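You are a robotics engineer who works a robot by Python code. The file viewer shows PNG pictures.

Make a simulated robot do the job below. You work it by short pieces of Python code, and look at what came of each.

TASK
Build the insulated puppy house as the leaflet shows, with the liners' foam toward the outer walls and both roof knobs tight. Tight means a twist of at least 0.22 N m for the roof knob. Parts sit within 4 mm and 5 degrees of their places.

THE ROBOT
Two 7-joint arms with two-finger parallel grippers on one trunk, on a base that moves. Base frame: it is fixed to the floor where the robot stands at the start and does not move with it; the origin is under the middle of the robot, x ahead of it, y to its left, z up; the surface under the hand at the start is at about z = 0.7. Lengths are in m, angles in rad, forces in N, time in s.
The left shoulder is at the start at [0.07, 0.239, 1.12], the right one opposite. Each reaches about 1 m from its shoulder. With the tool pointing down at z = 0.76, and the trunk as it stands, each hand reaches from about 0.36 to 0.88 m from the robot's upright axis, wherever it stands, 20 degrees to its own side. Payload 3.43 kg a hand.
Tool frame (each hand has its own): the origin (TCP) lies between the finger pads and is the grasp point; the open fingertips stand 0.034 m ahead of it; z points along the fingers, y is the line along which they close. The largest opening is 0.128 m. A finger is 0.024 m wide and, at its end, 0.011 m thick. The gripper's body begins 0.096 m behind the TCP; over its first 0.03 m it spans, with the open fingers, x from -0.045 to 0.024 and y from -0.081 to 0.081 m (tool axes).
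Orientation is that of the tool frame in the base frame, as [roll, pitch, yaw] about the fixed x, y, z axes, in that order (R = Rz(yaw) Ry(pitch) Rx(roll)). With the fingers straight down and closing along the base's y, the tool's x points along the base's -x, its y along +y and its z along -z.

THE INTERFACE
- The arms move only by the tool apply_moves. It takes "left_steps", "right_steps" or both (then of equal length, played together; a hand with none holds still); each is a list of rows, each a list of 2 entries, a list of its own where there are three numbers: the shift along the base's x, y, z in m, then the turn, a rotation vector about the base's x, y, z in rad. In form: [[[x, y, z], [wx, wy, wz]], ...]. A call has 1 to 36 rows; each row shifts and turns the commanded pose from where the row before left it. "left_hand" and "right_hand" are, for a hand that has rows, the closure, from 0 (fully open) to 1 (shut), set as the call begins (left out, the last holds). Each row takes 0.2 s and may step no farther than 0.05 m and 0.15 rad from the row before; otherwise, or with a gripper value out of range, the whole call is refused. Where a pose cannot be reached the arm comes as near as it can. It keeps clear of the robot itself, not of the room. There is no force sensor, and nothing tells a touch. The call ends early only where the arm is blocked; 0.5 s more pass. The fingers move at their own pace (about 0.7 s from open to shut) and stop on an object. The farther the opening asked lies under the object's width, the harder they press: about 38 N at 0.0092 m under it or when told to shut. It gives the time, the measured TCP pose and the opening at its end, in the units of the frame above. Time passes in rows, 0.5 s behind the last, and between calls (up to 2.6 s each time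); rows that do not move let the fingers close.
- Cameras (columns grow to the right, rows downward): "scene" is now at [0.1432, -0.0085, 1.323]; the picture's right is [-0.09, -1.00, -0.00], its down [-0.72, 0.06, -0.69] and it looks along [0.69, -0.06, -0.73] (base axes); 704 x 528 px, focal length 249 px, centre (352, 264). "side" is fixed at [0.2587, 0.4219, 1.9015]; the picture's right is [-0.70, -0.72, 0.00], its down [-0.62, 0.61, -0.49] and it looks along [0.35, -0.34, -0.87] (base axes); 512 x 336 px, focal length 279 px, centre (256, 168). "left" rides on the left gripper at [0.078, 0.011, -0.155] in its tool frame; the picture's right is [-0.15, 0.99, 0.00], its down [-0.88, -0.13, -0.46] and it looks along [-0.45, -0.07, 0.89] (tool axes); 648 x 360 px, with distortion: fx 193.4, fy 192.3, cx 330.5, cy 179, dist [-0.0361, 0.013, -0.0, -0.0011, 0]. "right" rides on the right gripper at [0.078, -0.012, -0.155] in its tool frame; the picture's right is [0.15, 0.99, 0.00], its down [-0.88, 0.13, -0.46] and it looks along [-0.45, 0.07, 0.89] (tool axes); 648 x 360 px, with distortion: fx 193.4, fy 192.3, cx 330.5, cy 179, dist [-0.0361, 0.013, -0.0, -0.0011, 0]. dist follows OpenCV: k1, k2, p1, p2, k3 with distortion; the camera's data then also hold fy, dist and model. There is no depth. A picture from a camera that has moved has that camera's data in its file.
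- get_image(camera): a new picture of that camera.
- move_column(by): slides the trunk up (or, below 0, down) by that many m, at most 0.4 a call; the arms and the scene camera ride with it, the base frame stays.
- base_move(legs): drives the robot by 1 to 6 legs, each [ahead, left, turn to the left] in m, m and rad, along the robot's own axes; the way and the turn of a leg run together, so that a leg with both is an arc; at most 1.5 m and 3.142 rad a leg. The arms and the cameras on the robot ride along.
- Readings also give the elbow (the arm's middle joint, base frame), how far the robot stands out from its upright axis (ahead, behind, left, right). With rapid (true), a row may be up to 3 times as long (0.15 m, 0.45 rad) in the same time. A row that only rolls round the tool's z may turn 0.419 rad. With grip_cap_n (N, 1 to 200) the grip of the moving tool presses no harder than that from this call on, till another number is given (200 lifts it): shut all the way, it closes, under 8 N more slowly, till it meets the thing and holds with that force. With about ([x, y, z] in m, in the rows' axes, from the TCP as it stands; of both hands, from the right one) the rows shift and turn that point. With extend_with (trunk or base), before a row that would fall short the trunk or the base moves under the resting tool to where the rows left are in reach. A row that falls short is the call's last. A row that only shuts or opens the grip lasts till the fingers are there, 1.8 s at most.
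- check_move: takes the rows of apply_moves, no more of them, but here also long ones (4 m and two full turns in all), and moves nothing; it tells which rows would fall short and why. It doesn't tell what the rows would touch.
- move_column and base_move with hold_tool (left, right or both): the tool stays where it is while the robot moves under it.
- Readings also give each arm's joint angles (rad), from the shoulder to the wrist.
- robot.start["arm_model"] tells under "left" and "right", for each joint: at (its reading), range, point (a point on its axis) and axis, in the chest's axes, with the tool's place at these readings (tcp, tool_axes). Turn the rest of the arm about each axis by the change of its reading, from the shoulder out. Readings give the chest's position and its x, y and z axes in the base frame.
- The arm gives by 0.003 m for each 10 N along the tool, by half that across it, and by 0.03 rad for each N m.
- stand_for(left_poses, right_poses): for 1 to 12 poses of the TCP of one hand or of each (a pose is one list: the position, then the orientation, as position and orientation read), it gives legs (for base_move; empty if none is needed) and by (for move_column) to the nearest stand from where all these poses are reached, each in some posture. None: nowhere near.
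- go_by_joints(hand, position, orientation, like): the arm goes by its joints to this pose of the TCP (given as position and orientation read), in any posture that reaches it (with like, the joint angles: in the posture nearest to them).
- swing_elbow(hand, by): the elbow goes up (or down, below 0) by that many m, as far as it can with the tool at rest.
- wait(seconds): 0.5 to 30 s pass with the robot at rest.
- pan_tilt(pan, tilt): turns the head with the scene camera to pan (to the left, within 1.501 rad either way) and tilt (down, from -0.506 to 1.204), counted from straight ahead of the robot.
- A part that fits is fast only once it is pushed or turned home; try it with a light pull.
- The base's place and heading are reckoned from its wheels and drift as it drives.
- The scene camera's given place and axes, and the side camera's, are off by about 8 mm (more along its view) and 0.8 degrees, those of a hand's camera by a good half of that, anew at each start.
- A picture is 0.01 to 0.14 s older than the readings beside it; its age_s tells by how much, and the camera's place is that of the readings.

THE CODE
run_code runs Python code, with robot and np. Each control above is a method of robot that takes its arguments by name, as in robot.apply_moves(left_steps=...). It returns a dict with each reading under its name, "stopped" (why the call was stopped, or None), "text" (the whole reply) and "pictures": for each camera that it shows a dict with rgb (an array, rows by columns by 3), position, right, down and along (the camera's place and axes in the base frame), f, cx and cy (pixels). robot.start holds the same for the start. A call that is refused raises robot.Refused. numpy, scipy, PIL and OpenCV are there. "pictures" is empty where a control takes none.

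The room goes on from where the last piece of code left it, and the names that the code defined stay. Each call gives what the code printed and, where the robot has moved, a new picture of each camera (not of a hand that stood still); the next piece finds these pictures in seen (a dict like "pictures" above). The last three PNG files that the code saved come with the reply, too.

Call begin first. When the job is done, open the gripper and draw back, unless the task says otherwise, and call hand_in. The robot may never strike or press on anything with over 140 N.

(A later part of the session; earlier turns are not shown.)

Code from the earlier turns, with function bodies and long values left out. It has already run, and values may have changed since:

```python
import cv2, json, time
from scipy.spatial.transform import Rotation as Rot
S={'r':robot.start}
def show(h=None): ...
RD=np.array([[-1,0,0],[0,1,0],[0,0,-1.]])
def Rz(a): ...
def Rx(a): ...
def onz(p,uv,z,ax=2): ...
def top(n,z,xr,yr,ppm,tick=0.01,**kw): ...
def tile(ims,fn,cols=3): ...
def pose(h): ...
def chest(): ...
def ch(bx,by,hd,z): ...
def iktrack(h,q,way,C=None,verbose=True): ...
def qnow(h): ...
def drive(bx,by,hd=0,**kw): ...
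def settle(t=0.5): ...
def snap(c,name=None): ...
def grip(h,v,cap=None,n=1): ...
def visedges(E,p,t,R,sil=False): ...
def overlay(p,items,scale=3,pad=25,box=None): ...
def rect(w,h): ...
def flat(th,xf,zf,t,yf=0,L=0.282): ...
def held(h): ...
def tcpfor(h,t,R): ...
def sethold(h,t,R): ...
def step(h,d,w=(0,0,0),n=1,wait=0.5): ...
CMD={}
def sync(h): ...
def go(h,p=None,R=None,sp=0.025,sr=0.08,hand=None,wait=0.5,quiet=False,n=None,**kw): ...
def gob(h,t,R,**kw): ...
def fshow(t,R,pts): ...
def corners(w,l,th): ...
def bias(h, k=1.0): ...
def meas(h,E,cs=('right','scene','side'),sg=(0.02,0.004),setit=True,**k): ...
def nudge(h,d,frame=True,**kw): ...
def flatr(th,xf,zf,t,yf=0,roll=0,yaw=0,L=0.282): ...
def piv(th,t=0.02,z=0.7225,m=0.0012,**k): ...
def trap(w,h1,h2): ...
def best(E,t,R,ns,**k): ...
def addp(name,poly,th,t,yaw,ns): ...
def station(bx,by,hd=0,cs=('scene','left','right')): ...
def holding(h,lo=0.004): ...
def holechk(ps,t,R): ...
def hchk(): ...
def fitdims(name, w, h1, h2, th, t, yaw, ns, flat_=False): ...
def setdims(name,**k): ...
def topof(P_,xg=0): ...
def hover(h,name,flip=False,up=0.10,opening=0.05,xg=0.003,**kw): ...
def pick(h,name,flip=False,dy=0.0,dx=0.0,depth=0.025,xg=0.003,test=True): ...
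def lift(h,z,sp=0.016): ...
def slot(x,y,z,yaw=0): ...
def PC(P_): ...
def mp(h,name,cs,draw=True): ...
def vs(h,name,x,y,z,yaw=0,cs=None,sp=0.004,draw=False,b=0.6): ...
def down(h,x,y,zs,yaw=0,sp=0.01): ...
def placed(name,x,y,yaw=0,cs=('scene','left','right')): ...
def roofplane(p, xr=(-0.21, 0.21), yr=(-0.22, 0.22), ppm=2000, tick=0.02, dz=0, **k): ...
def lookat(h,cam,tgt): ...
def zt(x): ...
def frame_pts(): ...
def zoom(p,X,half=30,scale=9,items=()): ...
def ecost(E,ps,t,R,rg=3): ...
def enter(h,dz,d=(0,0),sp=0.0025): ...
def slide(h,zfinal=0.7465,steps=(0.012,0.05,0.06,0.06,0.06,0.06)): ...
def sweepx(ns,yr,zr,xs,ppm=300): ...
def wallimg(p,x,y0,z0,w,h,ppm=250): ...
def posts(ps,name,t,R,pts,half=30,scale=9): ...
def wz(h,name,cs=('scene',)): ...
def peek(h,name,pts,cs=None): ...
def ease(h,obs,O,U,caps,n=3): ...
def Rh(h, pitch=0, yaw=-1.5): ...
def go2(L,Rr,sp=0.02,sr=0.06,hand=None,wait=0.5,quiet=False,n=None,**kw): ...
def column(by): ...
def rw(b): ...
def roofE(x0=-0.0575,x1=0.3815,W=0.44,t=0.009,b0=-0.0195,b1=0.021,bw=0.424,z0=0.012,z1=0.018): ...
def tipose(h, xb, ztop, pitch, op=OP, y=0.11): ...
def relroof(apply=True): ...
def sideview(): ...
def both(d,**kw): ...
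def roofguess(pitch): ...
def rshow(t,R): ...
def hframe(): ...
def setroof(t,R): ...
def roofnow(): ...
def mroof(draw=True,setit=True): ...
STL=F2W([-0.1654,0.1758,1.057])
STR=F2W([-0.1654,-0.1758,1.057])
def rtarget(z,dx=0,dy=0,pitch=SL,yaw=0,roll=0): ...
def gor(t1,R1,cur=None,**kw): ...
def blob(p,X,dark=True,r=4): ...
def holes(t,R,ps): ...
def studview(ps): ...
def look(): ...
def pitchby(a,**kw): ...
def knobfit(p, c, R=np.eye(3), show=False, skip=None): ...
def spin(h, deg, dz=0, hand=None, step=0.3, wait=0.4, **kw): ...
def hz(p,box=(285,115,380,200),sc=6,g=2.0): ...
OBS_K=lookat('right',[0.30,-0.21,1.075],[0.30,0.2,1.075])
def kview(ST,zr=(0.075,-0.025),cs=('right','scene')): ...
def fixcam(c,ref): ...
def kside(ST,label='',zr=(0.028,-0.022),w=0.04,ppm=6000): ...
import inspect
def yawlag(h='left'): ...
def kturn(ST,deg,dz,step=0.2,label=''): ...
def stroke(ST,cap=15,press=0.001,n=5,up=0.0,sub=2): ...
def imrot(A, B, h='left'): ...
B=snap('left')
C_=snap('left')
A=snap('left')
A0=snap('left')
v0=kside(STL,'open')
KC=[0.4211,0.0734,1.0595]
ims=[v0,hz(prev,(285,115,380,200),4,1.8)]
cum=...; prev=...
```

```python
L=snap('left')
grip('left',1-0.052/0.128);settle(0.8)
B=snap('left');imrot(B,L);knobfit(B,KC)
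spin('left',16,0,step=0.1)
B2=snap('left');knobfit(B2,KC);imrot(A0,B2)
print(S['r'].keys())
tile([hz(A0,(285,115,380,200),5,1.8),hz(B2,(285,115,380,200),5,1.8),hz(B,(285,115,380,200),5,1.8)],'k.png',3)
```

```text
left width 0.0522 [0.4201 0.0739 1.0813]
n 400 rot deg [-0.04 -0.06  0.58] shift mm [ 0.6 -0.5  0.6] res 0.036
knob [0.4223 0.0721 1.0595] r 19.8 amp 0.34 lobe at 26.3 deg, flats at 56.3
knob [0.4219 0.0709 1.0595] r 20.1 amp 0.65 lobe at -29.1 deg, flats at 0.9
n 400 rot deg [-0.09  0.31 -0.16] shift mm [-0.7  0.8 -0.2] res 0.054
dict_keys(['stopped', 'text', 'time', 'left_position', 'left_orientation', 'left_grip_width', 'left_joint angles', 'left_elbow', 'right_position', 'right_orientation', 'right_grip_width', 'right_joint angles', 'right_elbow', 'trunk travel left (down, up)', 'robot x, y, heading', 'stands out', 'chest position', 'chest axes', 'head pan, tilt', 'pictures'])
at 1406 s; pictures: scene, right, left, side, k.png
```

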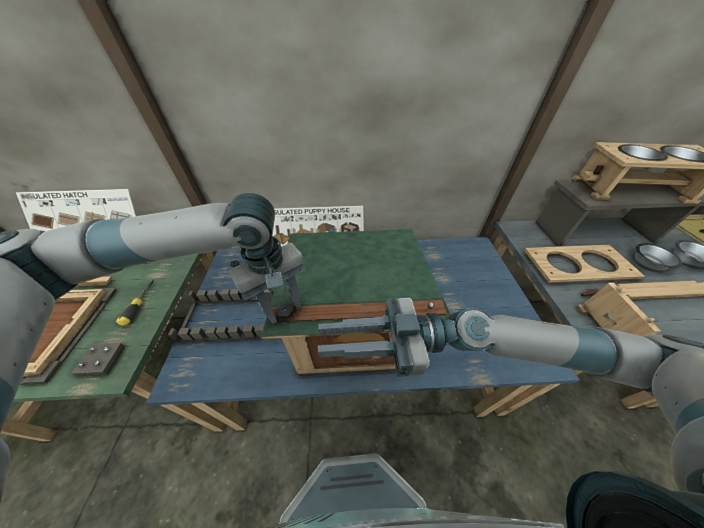

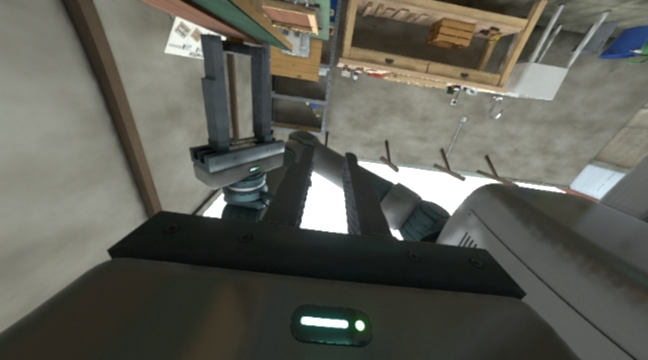

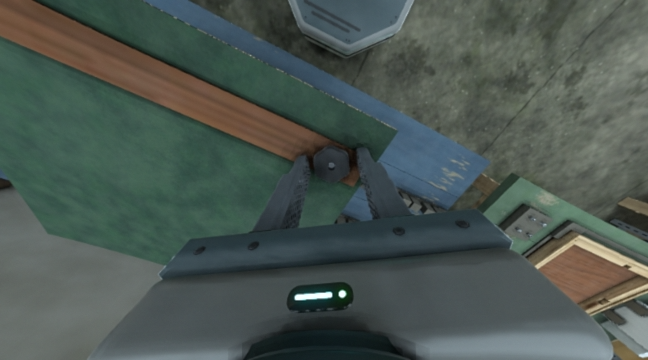

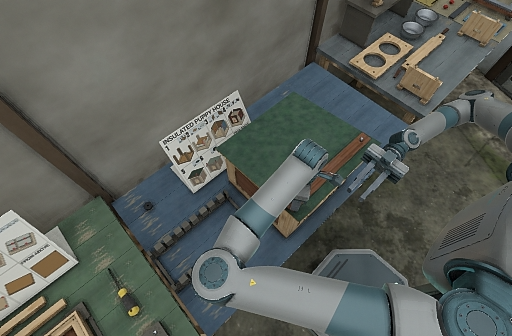

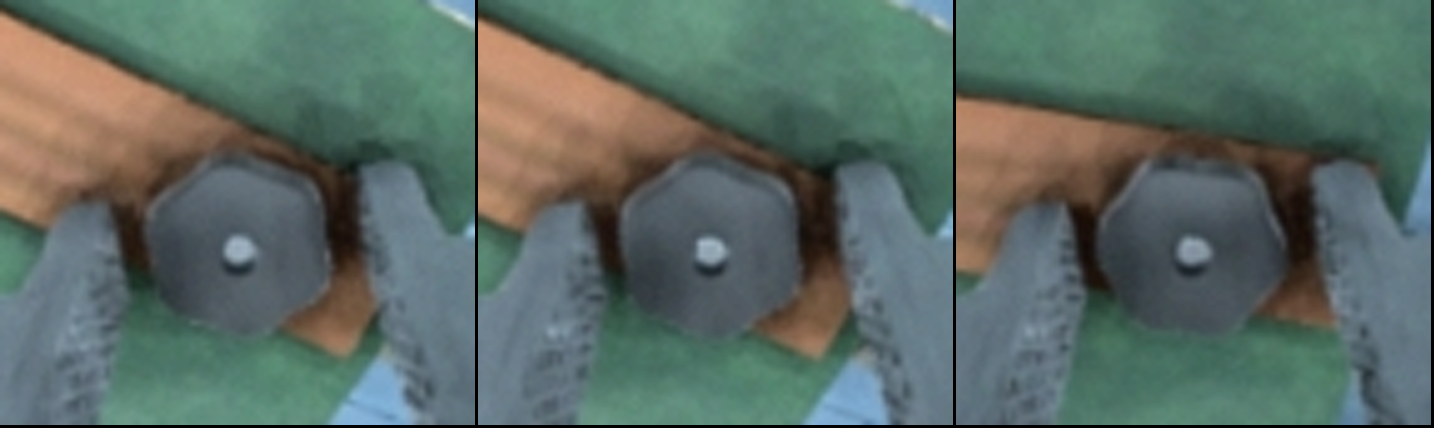

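```python
def twist(deg,cap=200,KC=None):
    A=snap('left')
    if KC is not None: knobfit(A,KC)
    grip('left',1,cap=cap,n=3);settle(0.5);y0=yawlag()[2]
    spin('left',-deg,0,step=0.06,wait=0)
    L=snap('left');y1=yawlag()[2];w=S['r']['left_grip_width']
    grip('left',1-0.052/0.128);settle(0.8)
    B=snap('left');d=imrot(B,L);print('twist ~ %.2f N m'%(np.radians(d)/0.03),'readings',round(y0,2),round(y1,2),round(yawlag()[2],2),'w',w)
    spin('left',deg+3,0,step=0.1,wait=0);spin('left',-3,0)
    B2=snap('left')
    if KC is not None: knobfit(B2,KC)
    return [hz(A,(285,115,380,200),4,1.8),hz(L,(285,115,380,200),4,1.8),hz(B2,(285,115,380,200),4,1.8)]
ims=twist(14,200,KC)
ims+=twist(24,200,KC)
tile(ims,'k.png',3)
```

```text
knob [0.4222 0.071  1.0595] r 20.1 amp 0.29 lobe at 25.8 deg, flats at 55.8
left width 0.0376 [0.4219 0.074  1.0814]
left width 0.0519 [0.4213 0.0732 1.0819]
n 306 rot deg [-0.03 -0.14  0.83] shift mm [ 1.   0.7 -0.2] res 0.058
twist ~ 0.48 N m readings 0.31 0.67 0.04 w 0.0376
knob [0.4204 0.0725 1.0595] r 19.6 amp 0.44 lobe at 16.6 deg, flats at 46.6
knob [0.4205 0.0724 1.0595] r 19.5 amp 0.65 lobe at 14.1 deg, flats at 44.1
left width 0.0368 [0.4213 0.0735 1.0815]
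left width 0.0519 [0.4203 0.074  1.0813]
n 400 rot deg [-0.04 -0.04  1.36] shift mm [ 0.7 -0.7  0.1] res 0.092
twist ~ 0.79 N m readings 0.25 1.22 0.19 w 0.0368
knob [0.4216 0.072  1.0595] r 19.7 amp 0.62 lobe at -5.9 deg, flats at 24.1
at 1420 s; pictures: scene, side, k.png
```

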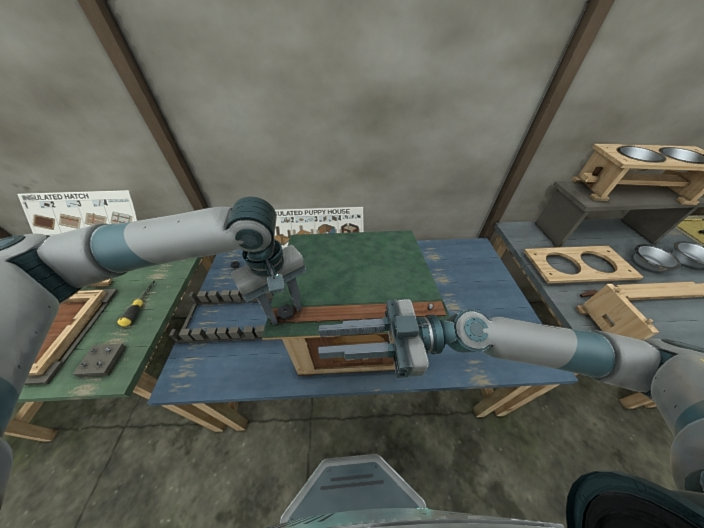

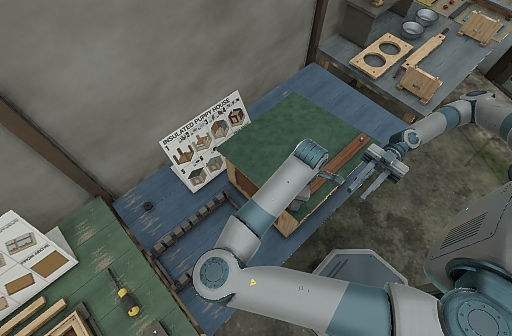

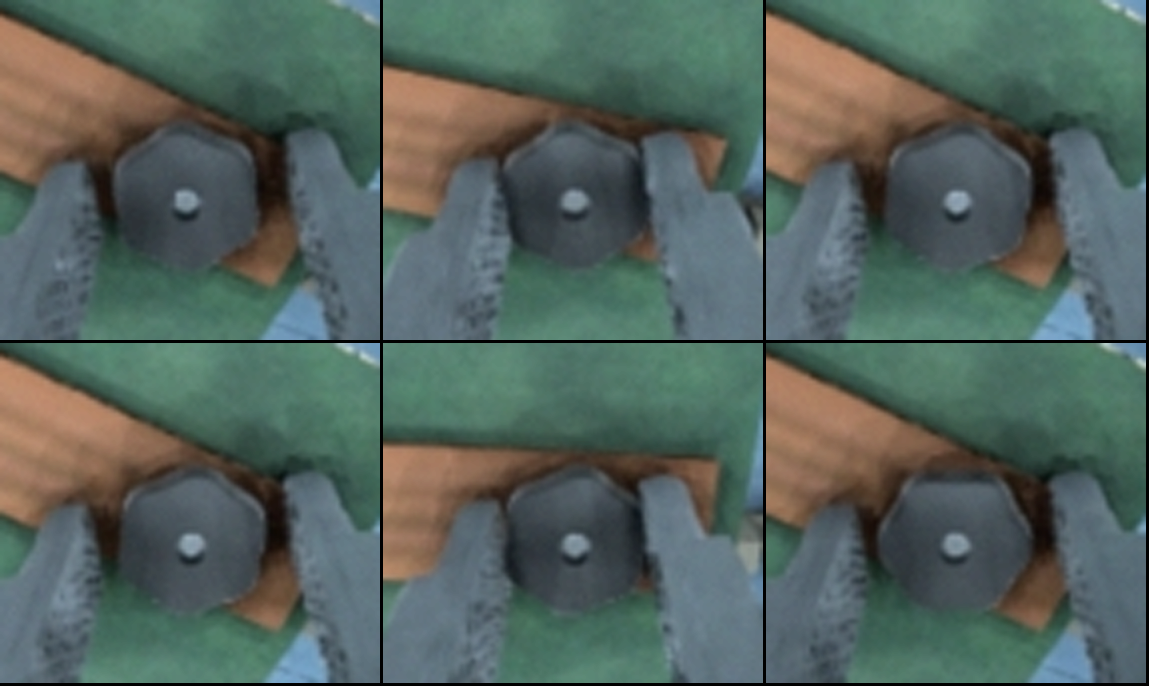

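```python
sync('left');CMD['left']=(CMD['left'][0],Rz(round(np.degrees(np.arctan2(*(CMD['left'][1]@RD.T)[[1,0],0]))))@RD)
print(np.round(CMD['left'][1],3),np.round(pose('left')[1],3))
nudge('left',[0,0,0.09],frame=False)
a=kside(STL,'done')
s=snap('side');sc=snap('scene')
tile([a,cv2.resize(s['rgb'][170:250,110:210],None,fx=5,fy=5,interpolation=cv2.INTER_CUBIC)],'k.png',2)
```

```text
[[-0.848 -0.53   0.   ]
 [-0.53   0.848  0.   ]
 [ 0.     0.    -1.   ]] [[-0.845 -0.534  0.001]
 [-0.534  0.845  0.   ]
 [-0.001 -0.    -1.   ]]
left at [0.4204 0.0726 1.1722] err mm [-1.1 -1.6  1.2] deg [ 0.01 -0.06  0.31] w 0.0519 q [1.52, 0.618, -1.382, 2.168, 1.623, -1.726, 2.108] elb [0.3876, 0.3893, 1.3585]
at 1422 s; pictures: scene, left, side, k.png
```

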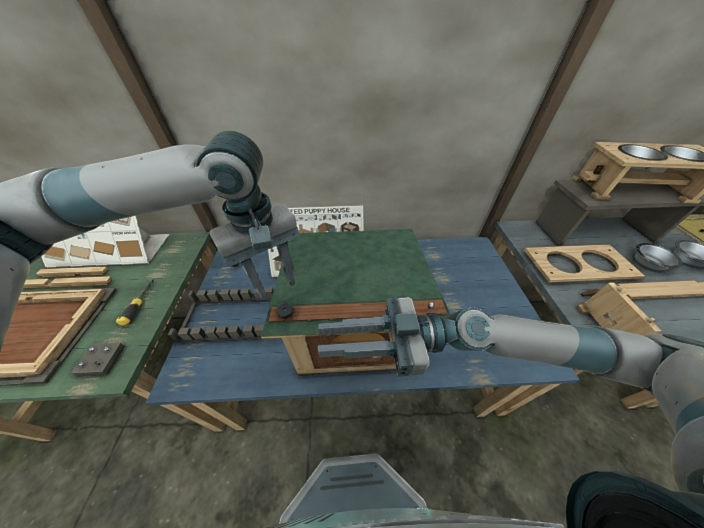

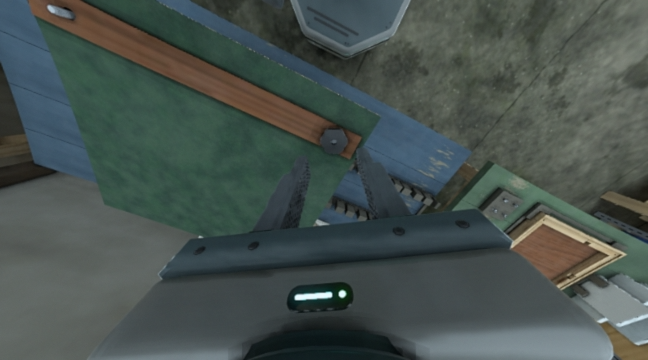

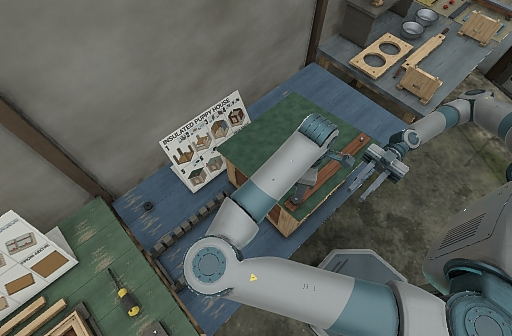

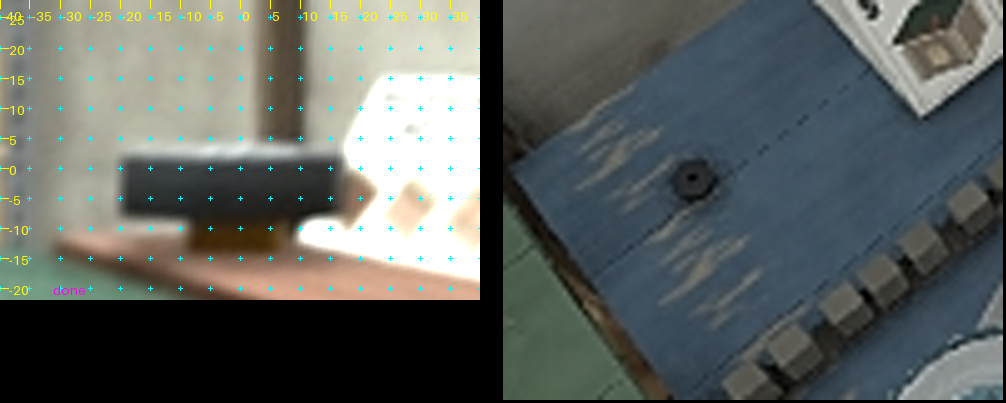

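```python
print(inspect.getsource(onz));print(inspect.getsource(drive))
K2a=onz(s,[148.2,205.6],0.716);K2b=onz(sc,[234,263.5],0.716);print(K2a,K2b)
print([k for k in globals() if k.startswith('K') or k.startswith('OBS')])
K2=np.array(K2a).ravel()
for bx,by,z in [(0.15,0.17,1.37),(0.18,0.18,1.3),(0.18,0.18,1.25),(0.12,0.18,1.25)]:
    print(bx,by,z)
    iktrack('left',qnow('left'),[([bx+0.48,by+0.13,z-0.2],Rz(-60)@RD),([0.75,0.42,1.05],Rz(-60)@RD),([K2[0],K2[1],0.85],Rz(-60)@RD),([K2[0],K2[1],0.736],Rz(-60)@RD)],ch(bx,by,0,z))
```

```text
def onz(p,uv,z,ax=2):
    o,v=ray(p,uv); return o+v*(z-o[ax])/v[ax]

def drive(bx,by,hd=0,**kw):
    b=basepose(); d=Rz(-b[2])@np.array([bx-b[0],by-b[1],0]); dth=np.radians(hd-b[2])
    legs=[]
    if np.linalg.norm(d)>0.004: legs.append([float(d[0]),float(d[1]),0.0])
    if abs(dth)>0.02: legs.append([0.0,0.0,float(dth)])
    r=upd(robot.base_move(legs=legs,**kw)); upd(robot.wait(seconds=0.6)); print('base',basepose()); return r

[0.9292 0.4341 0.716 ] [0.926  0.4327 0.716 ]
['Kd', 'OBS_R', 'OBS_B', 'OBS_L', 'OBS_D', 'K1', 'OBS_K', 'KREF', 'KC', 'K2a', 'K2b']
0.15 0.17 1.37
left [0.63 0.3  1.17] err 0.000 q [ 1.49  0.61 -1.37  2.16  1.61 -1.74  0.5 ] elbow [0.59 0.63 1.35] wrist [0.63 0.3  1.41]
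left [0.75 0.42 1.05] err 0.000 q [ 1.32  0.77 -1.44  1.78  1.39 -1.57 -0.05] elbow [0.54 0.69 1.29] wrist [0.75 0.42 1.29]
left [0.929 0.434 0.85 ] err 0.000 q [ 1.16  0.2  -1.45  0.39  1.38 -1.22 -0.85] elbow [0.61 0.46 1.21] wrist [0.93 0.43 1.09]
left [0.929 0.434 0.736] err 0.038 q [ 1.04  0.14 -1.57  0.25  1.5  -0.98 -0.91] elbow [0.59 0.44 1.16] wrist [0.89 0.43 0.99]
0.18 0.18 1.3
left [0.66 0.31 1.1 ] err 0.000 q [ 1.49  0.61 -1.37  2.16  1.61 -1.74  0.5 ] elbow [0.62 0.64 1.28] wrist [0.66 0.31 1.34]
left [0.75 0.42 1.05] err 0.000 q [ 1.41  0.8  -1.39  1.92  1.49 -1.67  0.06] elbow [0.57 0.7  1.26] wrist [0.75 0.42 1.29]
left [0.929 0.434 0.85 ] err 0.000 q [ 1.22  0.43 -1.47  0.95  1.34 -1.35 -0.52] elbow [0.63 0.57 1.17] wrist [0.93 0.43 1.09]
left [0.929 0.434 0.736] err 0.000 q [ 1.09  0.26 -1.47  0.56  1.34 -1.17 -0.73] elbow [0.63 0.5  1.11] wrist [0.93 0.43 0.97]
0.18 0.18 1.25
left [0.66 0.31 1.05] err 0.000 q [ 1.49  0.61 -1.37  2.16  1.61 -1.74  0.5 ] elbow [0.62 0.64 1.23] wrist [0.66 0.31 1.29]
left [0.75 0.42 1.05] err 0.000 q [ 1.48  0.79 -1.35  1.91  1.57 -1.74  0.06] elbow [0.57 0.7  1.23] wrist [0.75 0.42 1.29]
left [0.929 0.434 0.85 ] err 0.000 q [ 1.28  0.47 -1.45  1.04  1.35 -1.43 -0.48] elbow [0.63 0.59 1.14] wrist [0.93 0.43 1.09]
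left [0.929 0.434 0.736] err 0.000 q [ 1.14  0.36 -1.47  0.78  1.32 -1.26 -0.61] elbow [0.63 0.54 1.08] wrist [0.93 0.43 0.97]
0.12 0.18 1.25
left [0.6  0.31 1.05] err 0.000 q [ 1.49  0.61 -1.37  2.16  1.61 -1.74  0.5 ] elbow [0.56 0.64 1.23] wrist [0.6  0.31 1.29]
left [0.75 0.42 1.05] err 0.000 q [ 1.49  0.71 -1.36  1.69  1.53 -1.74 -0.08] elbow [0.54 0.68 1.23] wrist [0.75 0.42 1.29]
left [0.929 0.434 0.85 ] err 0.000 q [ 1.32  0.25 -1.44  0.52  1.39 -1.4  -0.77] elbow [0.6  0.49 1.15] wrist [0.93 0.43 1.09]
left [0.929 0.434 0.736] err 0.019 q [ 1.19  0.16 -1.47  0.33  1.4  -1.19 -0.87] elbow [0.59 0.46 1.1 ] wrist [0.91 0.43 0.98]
at 1422 s; pictures: none, as the robot has not moved
```

```python
QOBS=qnow('right');print(QOBS,OBS_K)
iktrack('right',qnow('right'),[([0.31,-0.15,1.2],Rx(70)@Rz(90)@RD),([0.33,-0.27,1.25],Rx(45)@Rz(90)@RD),([0.30,-0.36,1.30],Rx(30)@Rz(90)@RD)]);
print(S['r']['stands out'])
```

```text
[0.632, 0.895, -1.237, 2.389, 2.033, -0.223, -1.152] (array([ 0.2931, -0.0543,  1.1475]), array([[ 0., -1.,  0.],
       [ 0.,  0.,  1.],
       [-1.,  0.,  0.]]))
right [ 0.31 -0.15  1.2 ] err 0.000 q [ 1.15  1.2  -1.42  2.49  1.98 -0.43 -0.74] elbow [ 0.19 -0.69  1.3 ] wrist [ 0.31 -0.37  1.28]
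right [ 0.33 -0.27  1.25] err 0.000 q [ 1.48  1.35 -1.3   2.4   2.11 -1.03 -0.6 ] elbow [ 0.14 -0.71  1.37] wrist [ 0.33 -0.44  1.42]
right [ 0.3  -0.36  1.3 ] err 0.000 q [ 1.67  1.45 -1.2   2.35  2.21 -1.45 -0.57] elbow [ 0.1  -0.72  1.39] wrist [ 0.3  -0.48  1.5 ]
[0.537, 0.299, 0.534, 0.633]
at 1422 s; pictures: none, as the robot has not moved
```

```python
sync('right')
go('right',[0.31,-0.15,1.2],Rx(70)@Rz(90)@RD,wait=0,quiet=True)
go('right',[0.33,-0.27,1.25],Rx(45)@Rz(90)@RD)
spin('left',-92,0)
station(0.18,0.18,0)
column(-0.08)
show()
```

```text
right at [ 0.3299 -0.2718  1.2494] err mm [-0.1 -1.8 -0.6] deg [ 0.09 -0.23 -0.22] w 0.0295 q [1.379, 1.36, -1.178, 2.412, 2.101, -1.052, -0.588] elb [0.1157, -0.7188, 1.3602]
base [0.1844 0.1785 0.0161]
reloc n [146, 22, 51] med px 0.19 yaw deg 0.137 shift mm [-2.62  0.08]
reloc n [143, 20, 51] med px 0.16 yaw deg -0.012 shift mm [-0.03  0.06]
base [0.1812 0.1778 0.1411]
chest [0.1845 0.1745 1.296 ] [0.6618 0.3089 1.0909] [ 0.5704 -0.0361  1.1699] [-0.776, 0.164]
left [0.6754, 0.2853, 1.0909] [3.141, 0.001, 2.068] w 0.0519 q [1.48, 0.621, -1.354, 2.173, 1.597, -1.744, 0.499] elb [0.6379, 0.6186, 1.2689]
right [0.5729, -0.0565, 1.1699] [-3.137, 0.79, -1.603] w 0.0295 q [1.377, 1.363, -1.199, 2.412, 2.091, -1.04, -0.599] elb [0.3582, -0.4908, 1.2847]
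t 1434.9 base [0.1908, 0.1699, -0.03] chest [0.194, 0.1665, 1.296]
at 1435 s; pictures: scene, right, left, side
```

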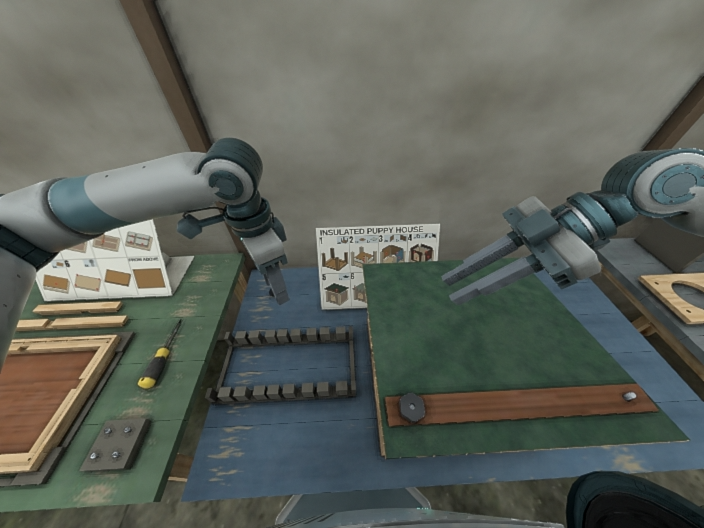

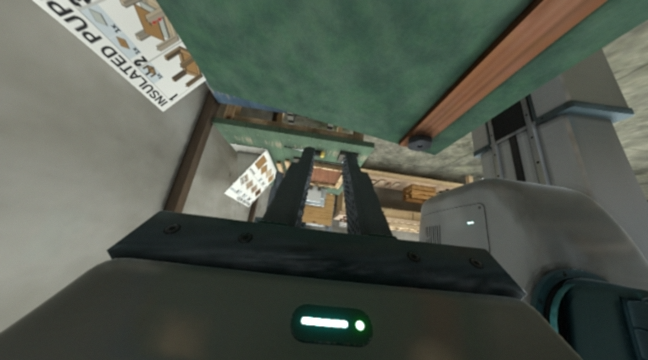

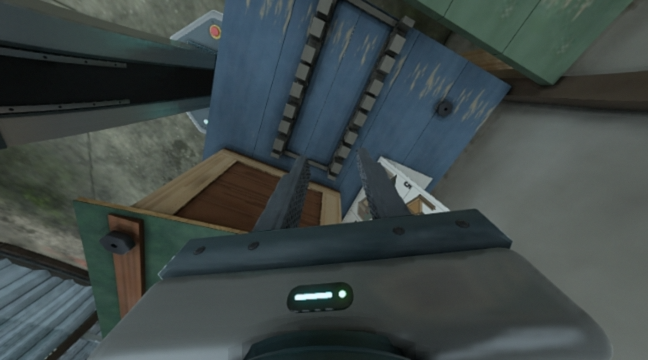

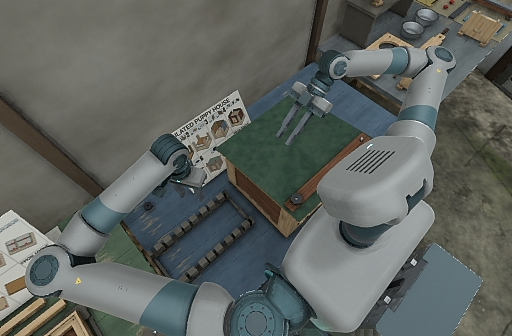

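```python
go('left',[0.78,0.41,1.05],Rz(-30)@RD,wait=0,quiet=True)
go('left',[0.928,0.434,0.90],Rz(-30)@RD,wait=0,quiet=True)
go('left',[0.928,0.434,0.80],Rz(-30)@RD,sp=0.015)
A=snap('left')
c,l=knobfit(A,[0.928,0.434,0.716])
tile([hz(A,(285,105,380,190),6,2.0)],'k.png',1)
```

```text
left at [0.9286 0.4356 0.7984] err mm [ 0.6  1.6 -1.6] deg [ 0.19  0.02 -0.03] w 0.0519 q [1.159, 0.398, -1.44, 0.862, 1.297, -1.299, -0.052] elb [0.6447, 0.5325, 1.135]
knob [0.9343 0.435  0.716 ] r 21.7 amp 0.42 lobe at 18.8 deg, flats at 48.8
at 1442 s; pictures: scene, left, side, k.png
```

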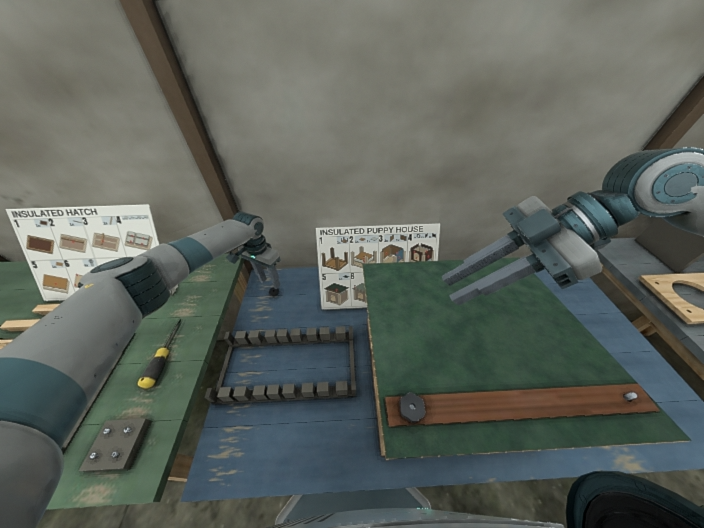

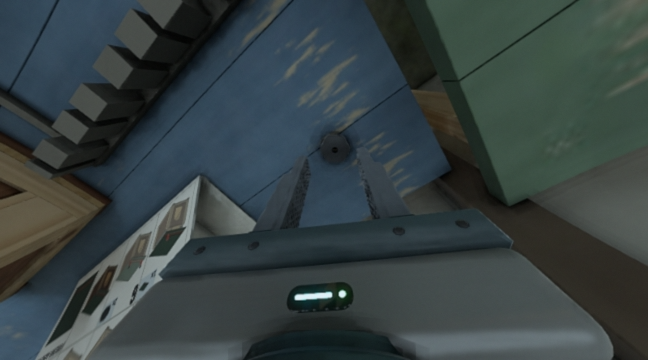

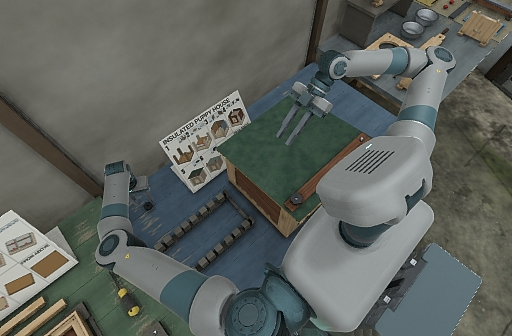

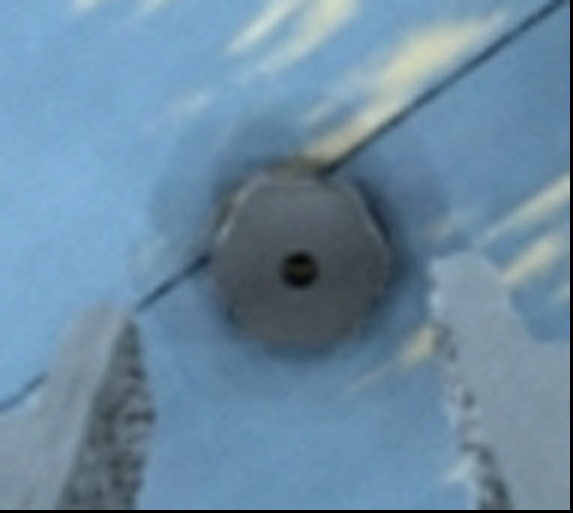

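```python
def ctr(X,upx,dark=True,r=4):
    p=snap('left');u=blob(p,X,dark,r);a=onz(p,u,X[2]);b=onz(p,upx,X[2]);print('px',np.round(u,2),'at',np.round(a,4),'shift mm',np.round((a-b)*1000,1));return p,a,a-b
u=blob(A,[0.9343,0.435,0.716]);K2=onz(A,u,0.716);print(u,K2)
go('left',[K2[0]-0.0006,K2[1]-0.0016,0.766],Rz(-30)@RD,sp=0.01)
p,K2,d=ctr(K2,(332.95,157.15))
c,l=knobfit(p,K2)
tile([hz(p,(285,110,380,195),6,2.0)],'k.png',1)
```

```text
[334.4012 149.8014] [0.9337 0.4339 0.716 ]
left at [0.9322 0.4314 0.7642] err mm [-0.9 -0.9 -1.8] deg [ 0.19  0.02 -0.03] w 0.0519 q [1.122, 0.332, -1.429, 0.723, 1.29, -1.246, -0.122] elb [0.6474, 0.505, 1.1205]
px [334.92 154.77] at [0.9342 0.4343 0.716 ] shift mm [-0.9  3.6  0. ]
knob [0.935  0.4347 0.716 ] r 22.5 amp 0.41 lobe at 28.6 deg, flats at 58.6
at 1443 s; pictures: scene, left, side, k.png
```

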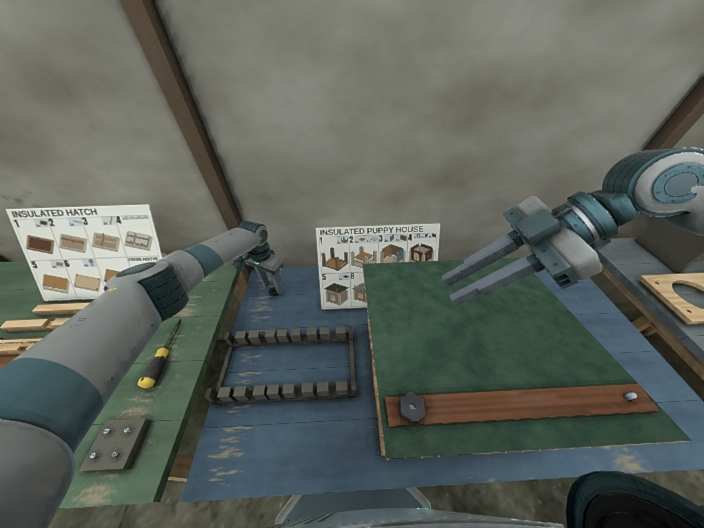

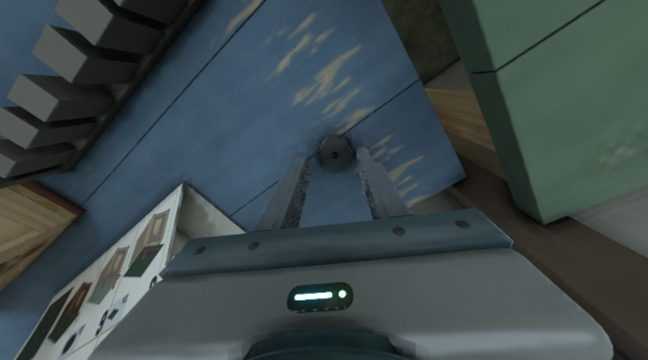

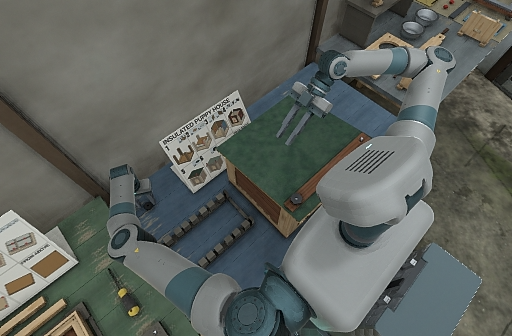

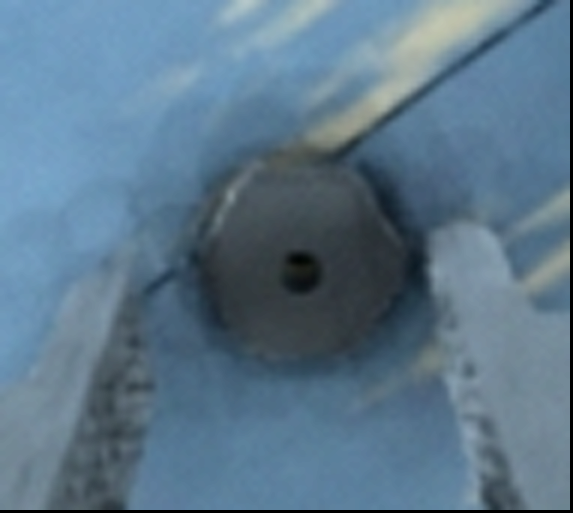

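```python
nudge('left',[d[0],d[1],0.001],frame=False)
p,K2,d=ctr(K2,(332.95,157.15))
im=top(p,0.716,(K2[0]-0.03,K2[0]+0.03),(K2[1]-0.03,K2[1]+0.03),10000,tick=0.01,gain=2.5)
tile([im],'k.png',1);print(K2)
```

```text
left at [0.9309 0.437  0.7665] err mm [-1.3  1.1 -0.5] deg [ 0.19  0.02 -0.03] w 0.0519 q [1.122, 0.344, -1.428, 0.735, 1.288, -1.248, -0.122] elb [0.6432, 0.5085, 1.1191]
px [332.01 157.87] at [0.935  0.4331 0.716 ] shift mm [ 0.  -1.4  0. ]
[0.935  0.4331 0.716 ]
at 1445 s; pictures: scene, left, side, k.png
```

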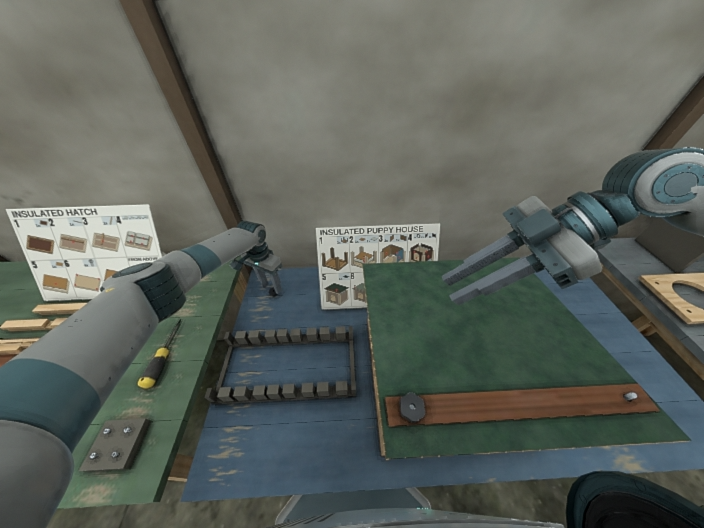

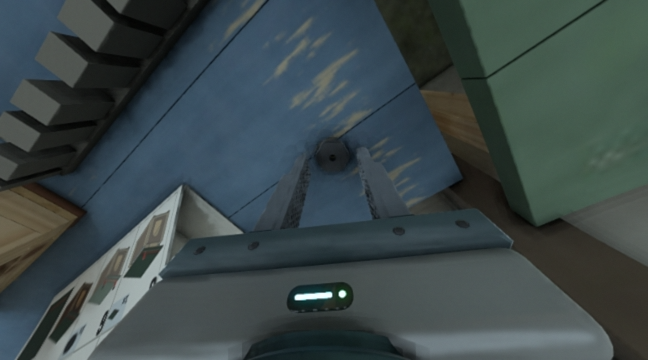

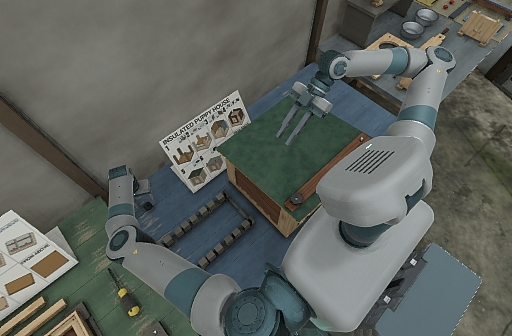

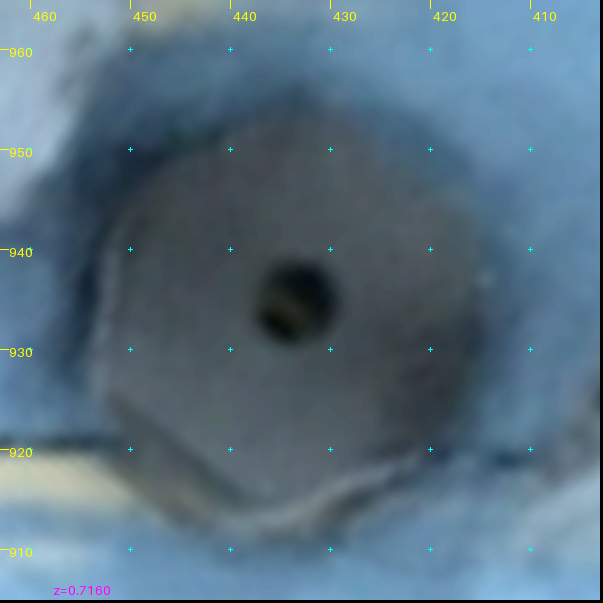

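```python
spin('left',22,0)
p,K2,d=ctr(K2,(332.95,157.15))
nudge('left',[d[0]*0.7,d[1]*0.7,-0.012],frame=False,sp=0.006)
p1=snap('left');u=blob(p1,K2);print(u)
nudge('left',[0,0,-0.0175],frame=False,sp=0.005)
p,K2,d=ctr(K2,(333,166.5))
tile([hz(p1,(285,115,380,200),5,2.2),hz(p,(285,115,380,200),5,2.2)],'k.png',2)
```

```text
px [332.14 157.45] at [0.9339 0.4344 0.716 ] shift mm [ 0.1 -1.   0. ]
left at [0.9326 0.4338 0.7551] err mm [ 0.3 -1.3  0.1] deg [ 0.29  0.19 -0.14] w 0.0519 q [1.112, 0.312, -1.429, 0.67, 1.295, -1.229, 0.227] elb [0.6486, 0.4968, 1.1127]
[332.8761 160.6106]
left at [0.9328 0.435  0.7378] err mm [ 0.6 -0.1  0.3] deg [ 0.18  0.21 -0.14] w 0.0519 q [1.094, 0.278, -1.421, 0.588, 1.295, -1.201, 0.182] elb [0.6465, 0.4827, 1.1058]
px [331.96 166.81] at [0.9361 0.4336 0.716 ] shift mm [ 0.  -1.1  0. ]
at 1450 s; pictures: scene, left, side, k.png
```

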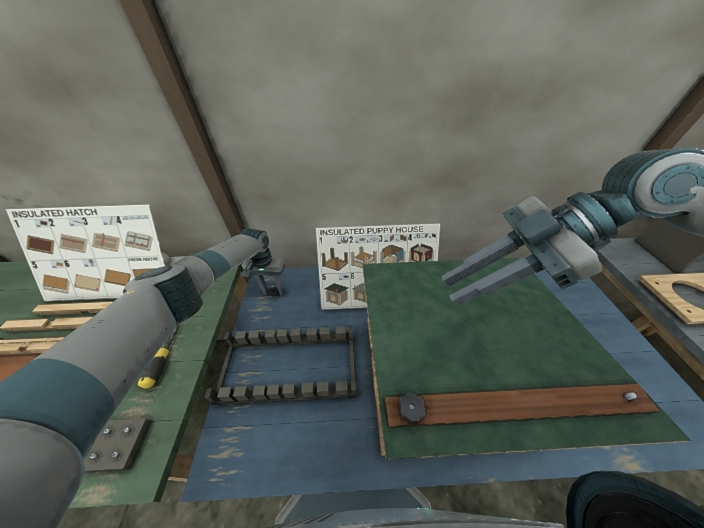

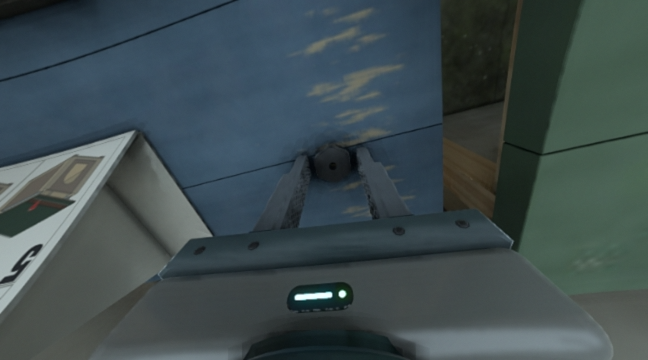

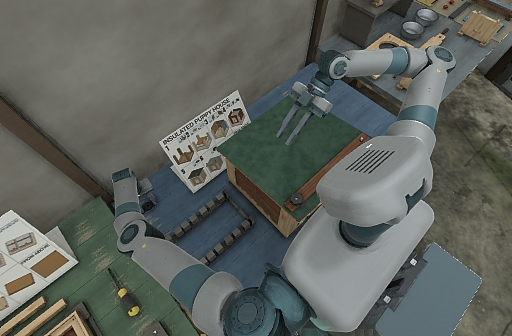

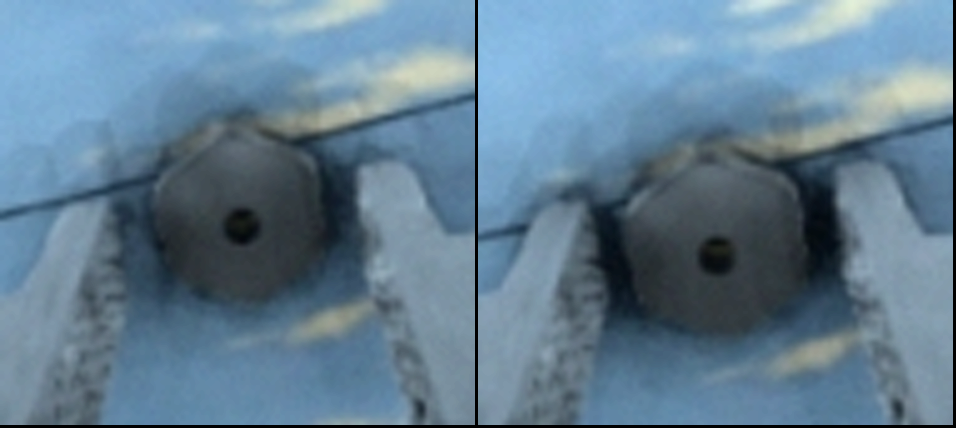

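```python
nudge('left',[0,-0.0005,-0.0008],frame=False,quiet=True)
grip('left',1,cap=15,n=3);settle(0.5)
grip('left',1,cap=200,n=2);holding('left',0.03)
p1=snap('left');print(blob(p1,K2))
nudge('left',[0,0,0.03],frame=False,sp=0.008,wait=0,quiet=True)
nudge('left',[-0.02,0,0.12],frame=False,sp=0.02)
holding('left',0.03)
p=snap('left');Xk=pose('left')[0]-[0,0,0.021];print(blob(p,Xk))
tile([hz(p1,(285,115,380,200),5,2.2),hz(p,(285,115,380,200),5,2.2)],'k.png',2)
```

```text
left width 0.0386 [0.9328 0.4353 0.7361]
left width 0.038 [0.9322 0.4351 0.736 ]
[332.3012 167.502 ]
left at [0.9119 0.4338 0.8875] err mm [-0.3 -0.8  0.8] deg [-0.05 -0.11 -0.14] w 0.038 q [1.248, 0.518, -1.426, 1.145, 1.319, -1.435, 0.476] elb [0.6418, 0.5791, 1.1788]
[332.6457 167.8614]
at 1458 s; pictures: scene, left, side, k.png
```

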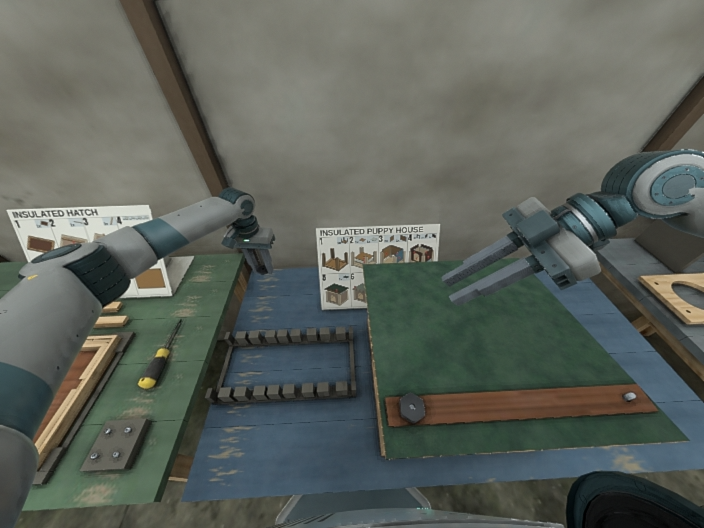

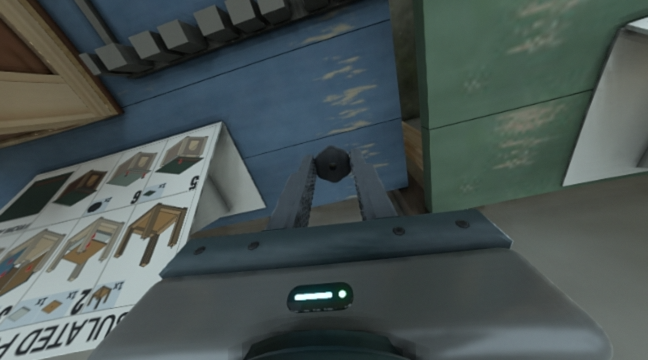

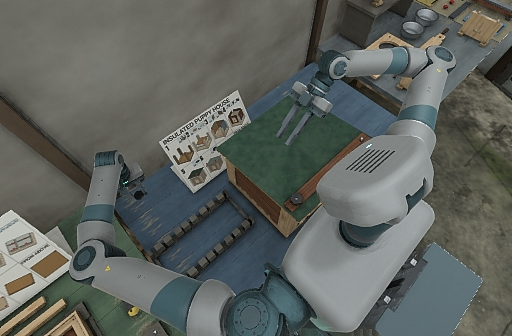

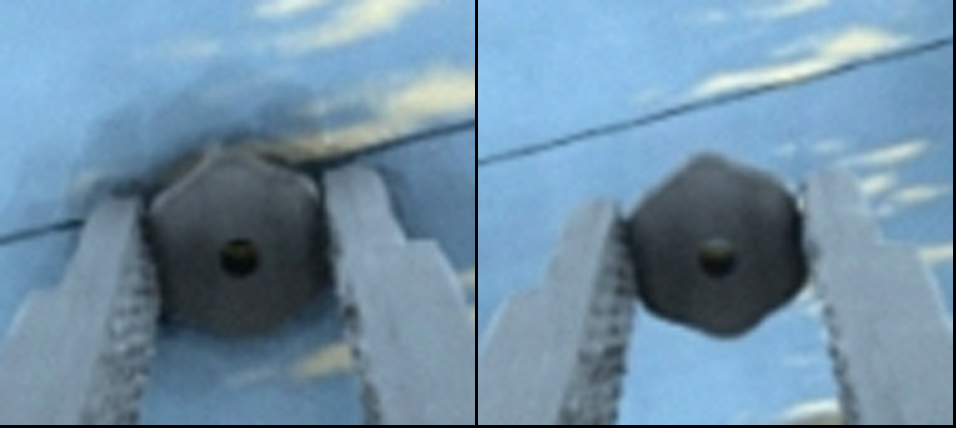

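```python
go('left',[0.78,0.41,1.05],Rz(-8)@RD,sp=0.025,wait=0,quiet=True)
go('left',[0.66,0.31,1.11],Rz(-8)@RD,sp=0.025)
holding('left',0.03)
column(0.08)
drive(-0.07,0.10,0)
station(-0.07,-0.41,0)
show()
```

```text
left at [0.6597 0.3103 1.1094] err mm [-0.3  0.3 -0.6] deg [-0.05 -0.11 -0.14] w 0.038 q [1.52, 0.623, -1.361, 2.176, 1.635, -1.742, 1.407] elb [0.6379, 0.619, 1.2883]
chest [0.1839 0.1749 1.3735] [0.6589 0.3098 1.1895] [ 0.5694 -0.0352  1.25  ] [-0.856, 0.084]
base [-0.0699  0.0943 -0.26  ]
base [-0.0729 -0.4119 -0.0308]
reloc n [63, 43, 31] med px 0.22 yaw deg 0.425 shift mm [ 4.02 15.13]
reloc n [58, 43, 30] med px 0.20 yaw deg -0.014 shift mm [-0.09  0.27]
base [-0.0667 -0.4011  0.3795]
left [0.4045, -0.2966, 1.1894] [3.141, 0.001, 2.955] w 0.038 q [1.541, 0.625, -1.37, 2.176, 1.649, -1.733, 1.408] elb [0.375, 0.035, 1.3695]
right [0.3012, -0.6383, 1.2496] [-3.139, 0.786, -1.61] w 0.0295 q [1.363, 1.361, -1.178, 2.414, 2.091, -1.045, -0.593] elb [0.083, -1.0692, 1.362]
t 1472.1 base [-0.0823, -0.4112, -0.033] chest [-0.0755, -0.4109, 1.3746]
at 1472 s; pictures: scene, right, left, side
```

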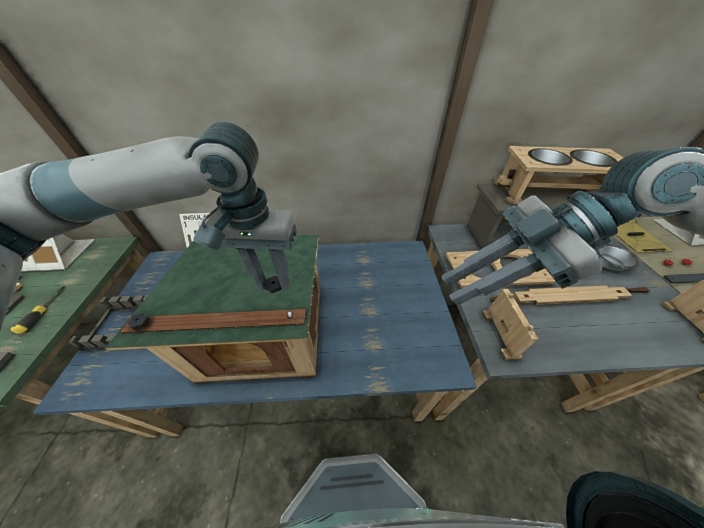

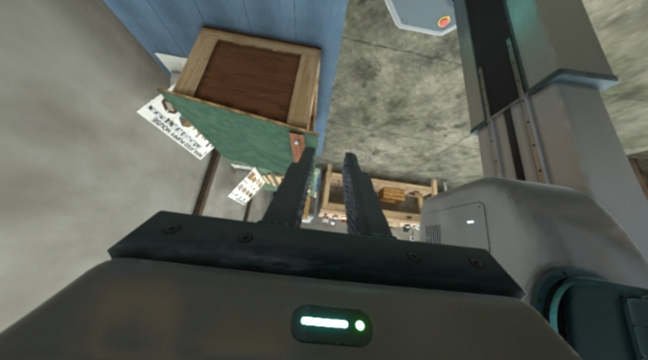

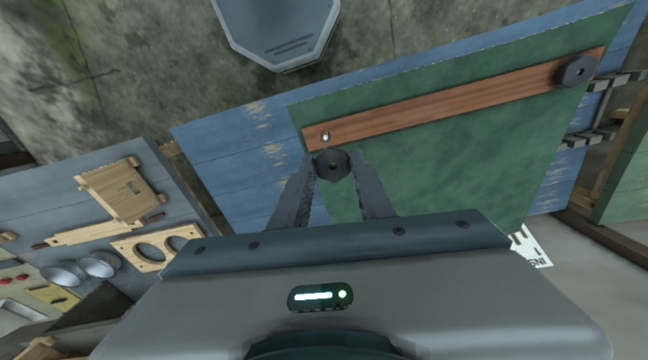

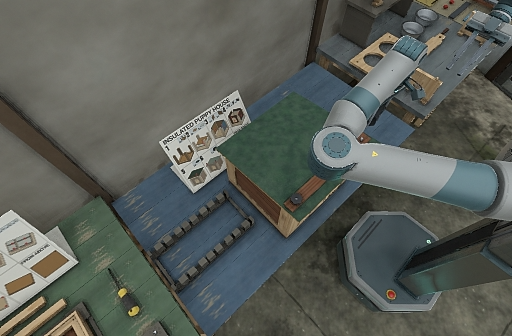

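```python
dS=np.array(STR)-np.array(STL);dS[2]=0
go('right',np.array([0.31,-0.15,1.2])+dS,Rx(70)@Rz(90)@RD,wait=0,quiet=True)
go('right',OBS_K[0]+dS,OBS_K[1])
go('left',[STR[0]-0.001,STR[1],1.17],Rz(0)@RD)
spin('left',62,0)
go('left',[STR[0]-0.001,STR[1],1.15],sp=0.01)
KREF=snap('right')
p=snap('left');print(qnow('left'))
u=blob(p,STR,False,3);print(u,onz(p,u,STR[2]),onz(p,(333.3,144.5),STR[2]))
tile([hz(p,(285,110,380,195),6,1.6)]+kview(np.array(STR)),'k.png',3)
```

```text
right at [ 0.2822 -0.4061  1.1506] err mm [-1.7 -0.3  3.1] deg [-0.05  0.15 -0.46] w 0.0295 q [0.569, 0.927, -1.183, 2.398, 2.079, -0.257, -1.211] elb [0.1331, -0.9827, 1.1423]
left at [ 0.4128 -0.2808  1.1695] err mm [ 1.1 -1.5 -0.5] deg [0.03 0.   0.06] w 0.038 q [1.513, 0.593, -1.396, 2.176, 1.609, -1.716, 1.581] elb [0.3802, 0.0256, 1.3566]
left at [ 0.4118 -0.2784  1.1505] err mm [0.1 0.8 0.5] deg [0.22 0.18 0.06] w 0.038 q [1.487, 0.599, -1.421, 2.182, 1.571, -1.698, 2.66] elb [0.3792, 0.0282, 1.348]
[1.487, 0.599, -1.421, 2.182, 1.571, -1.698, 2.66]
[332.4363 143.46  ] [ 0.4093 -0.2803  1.057 ] [ 0.4092 -0.2784  1.057 ]
at 1481 s; pictures: scene, right, left, side, k.png
```

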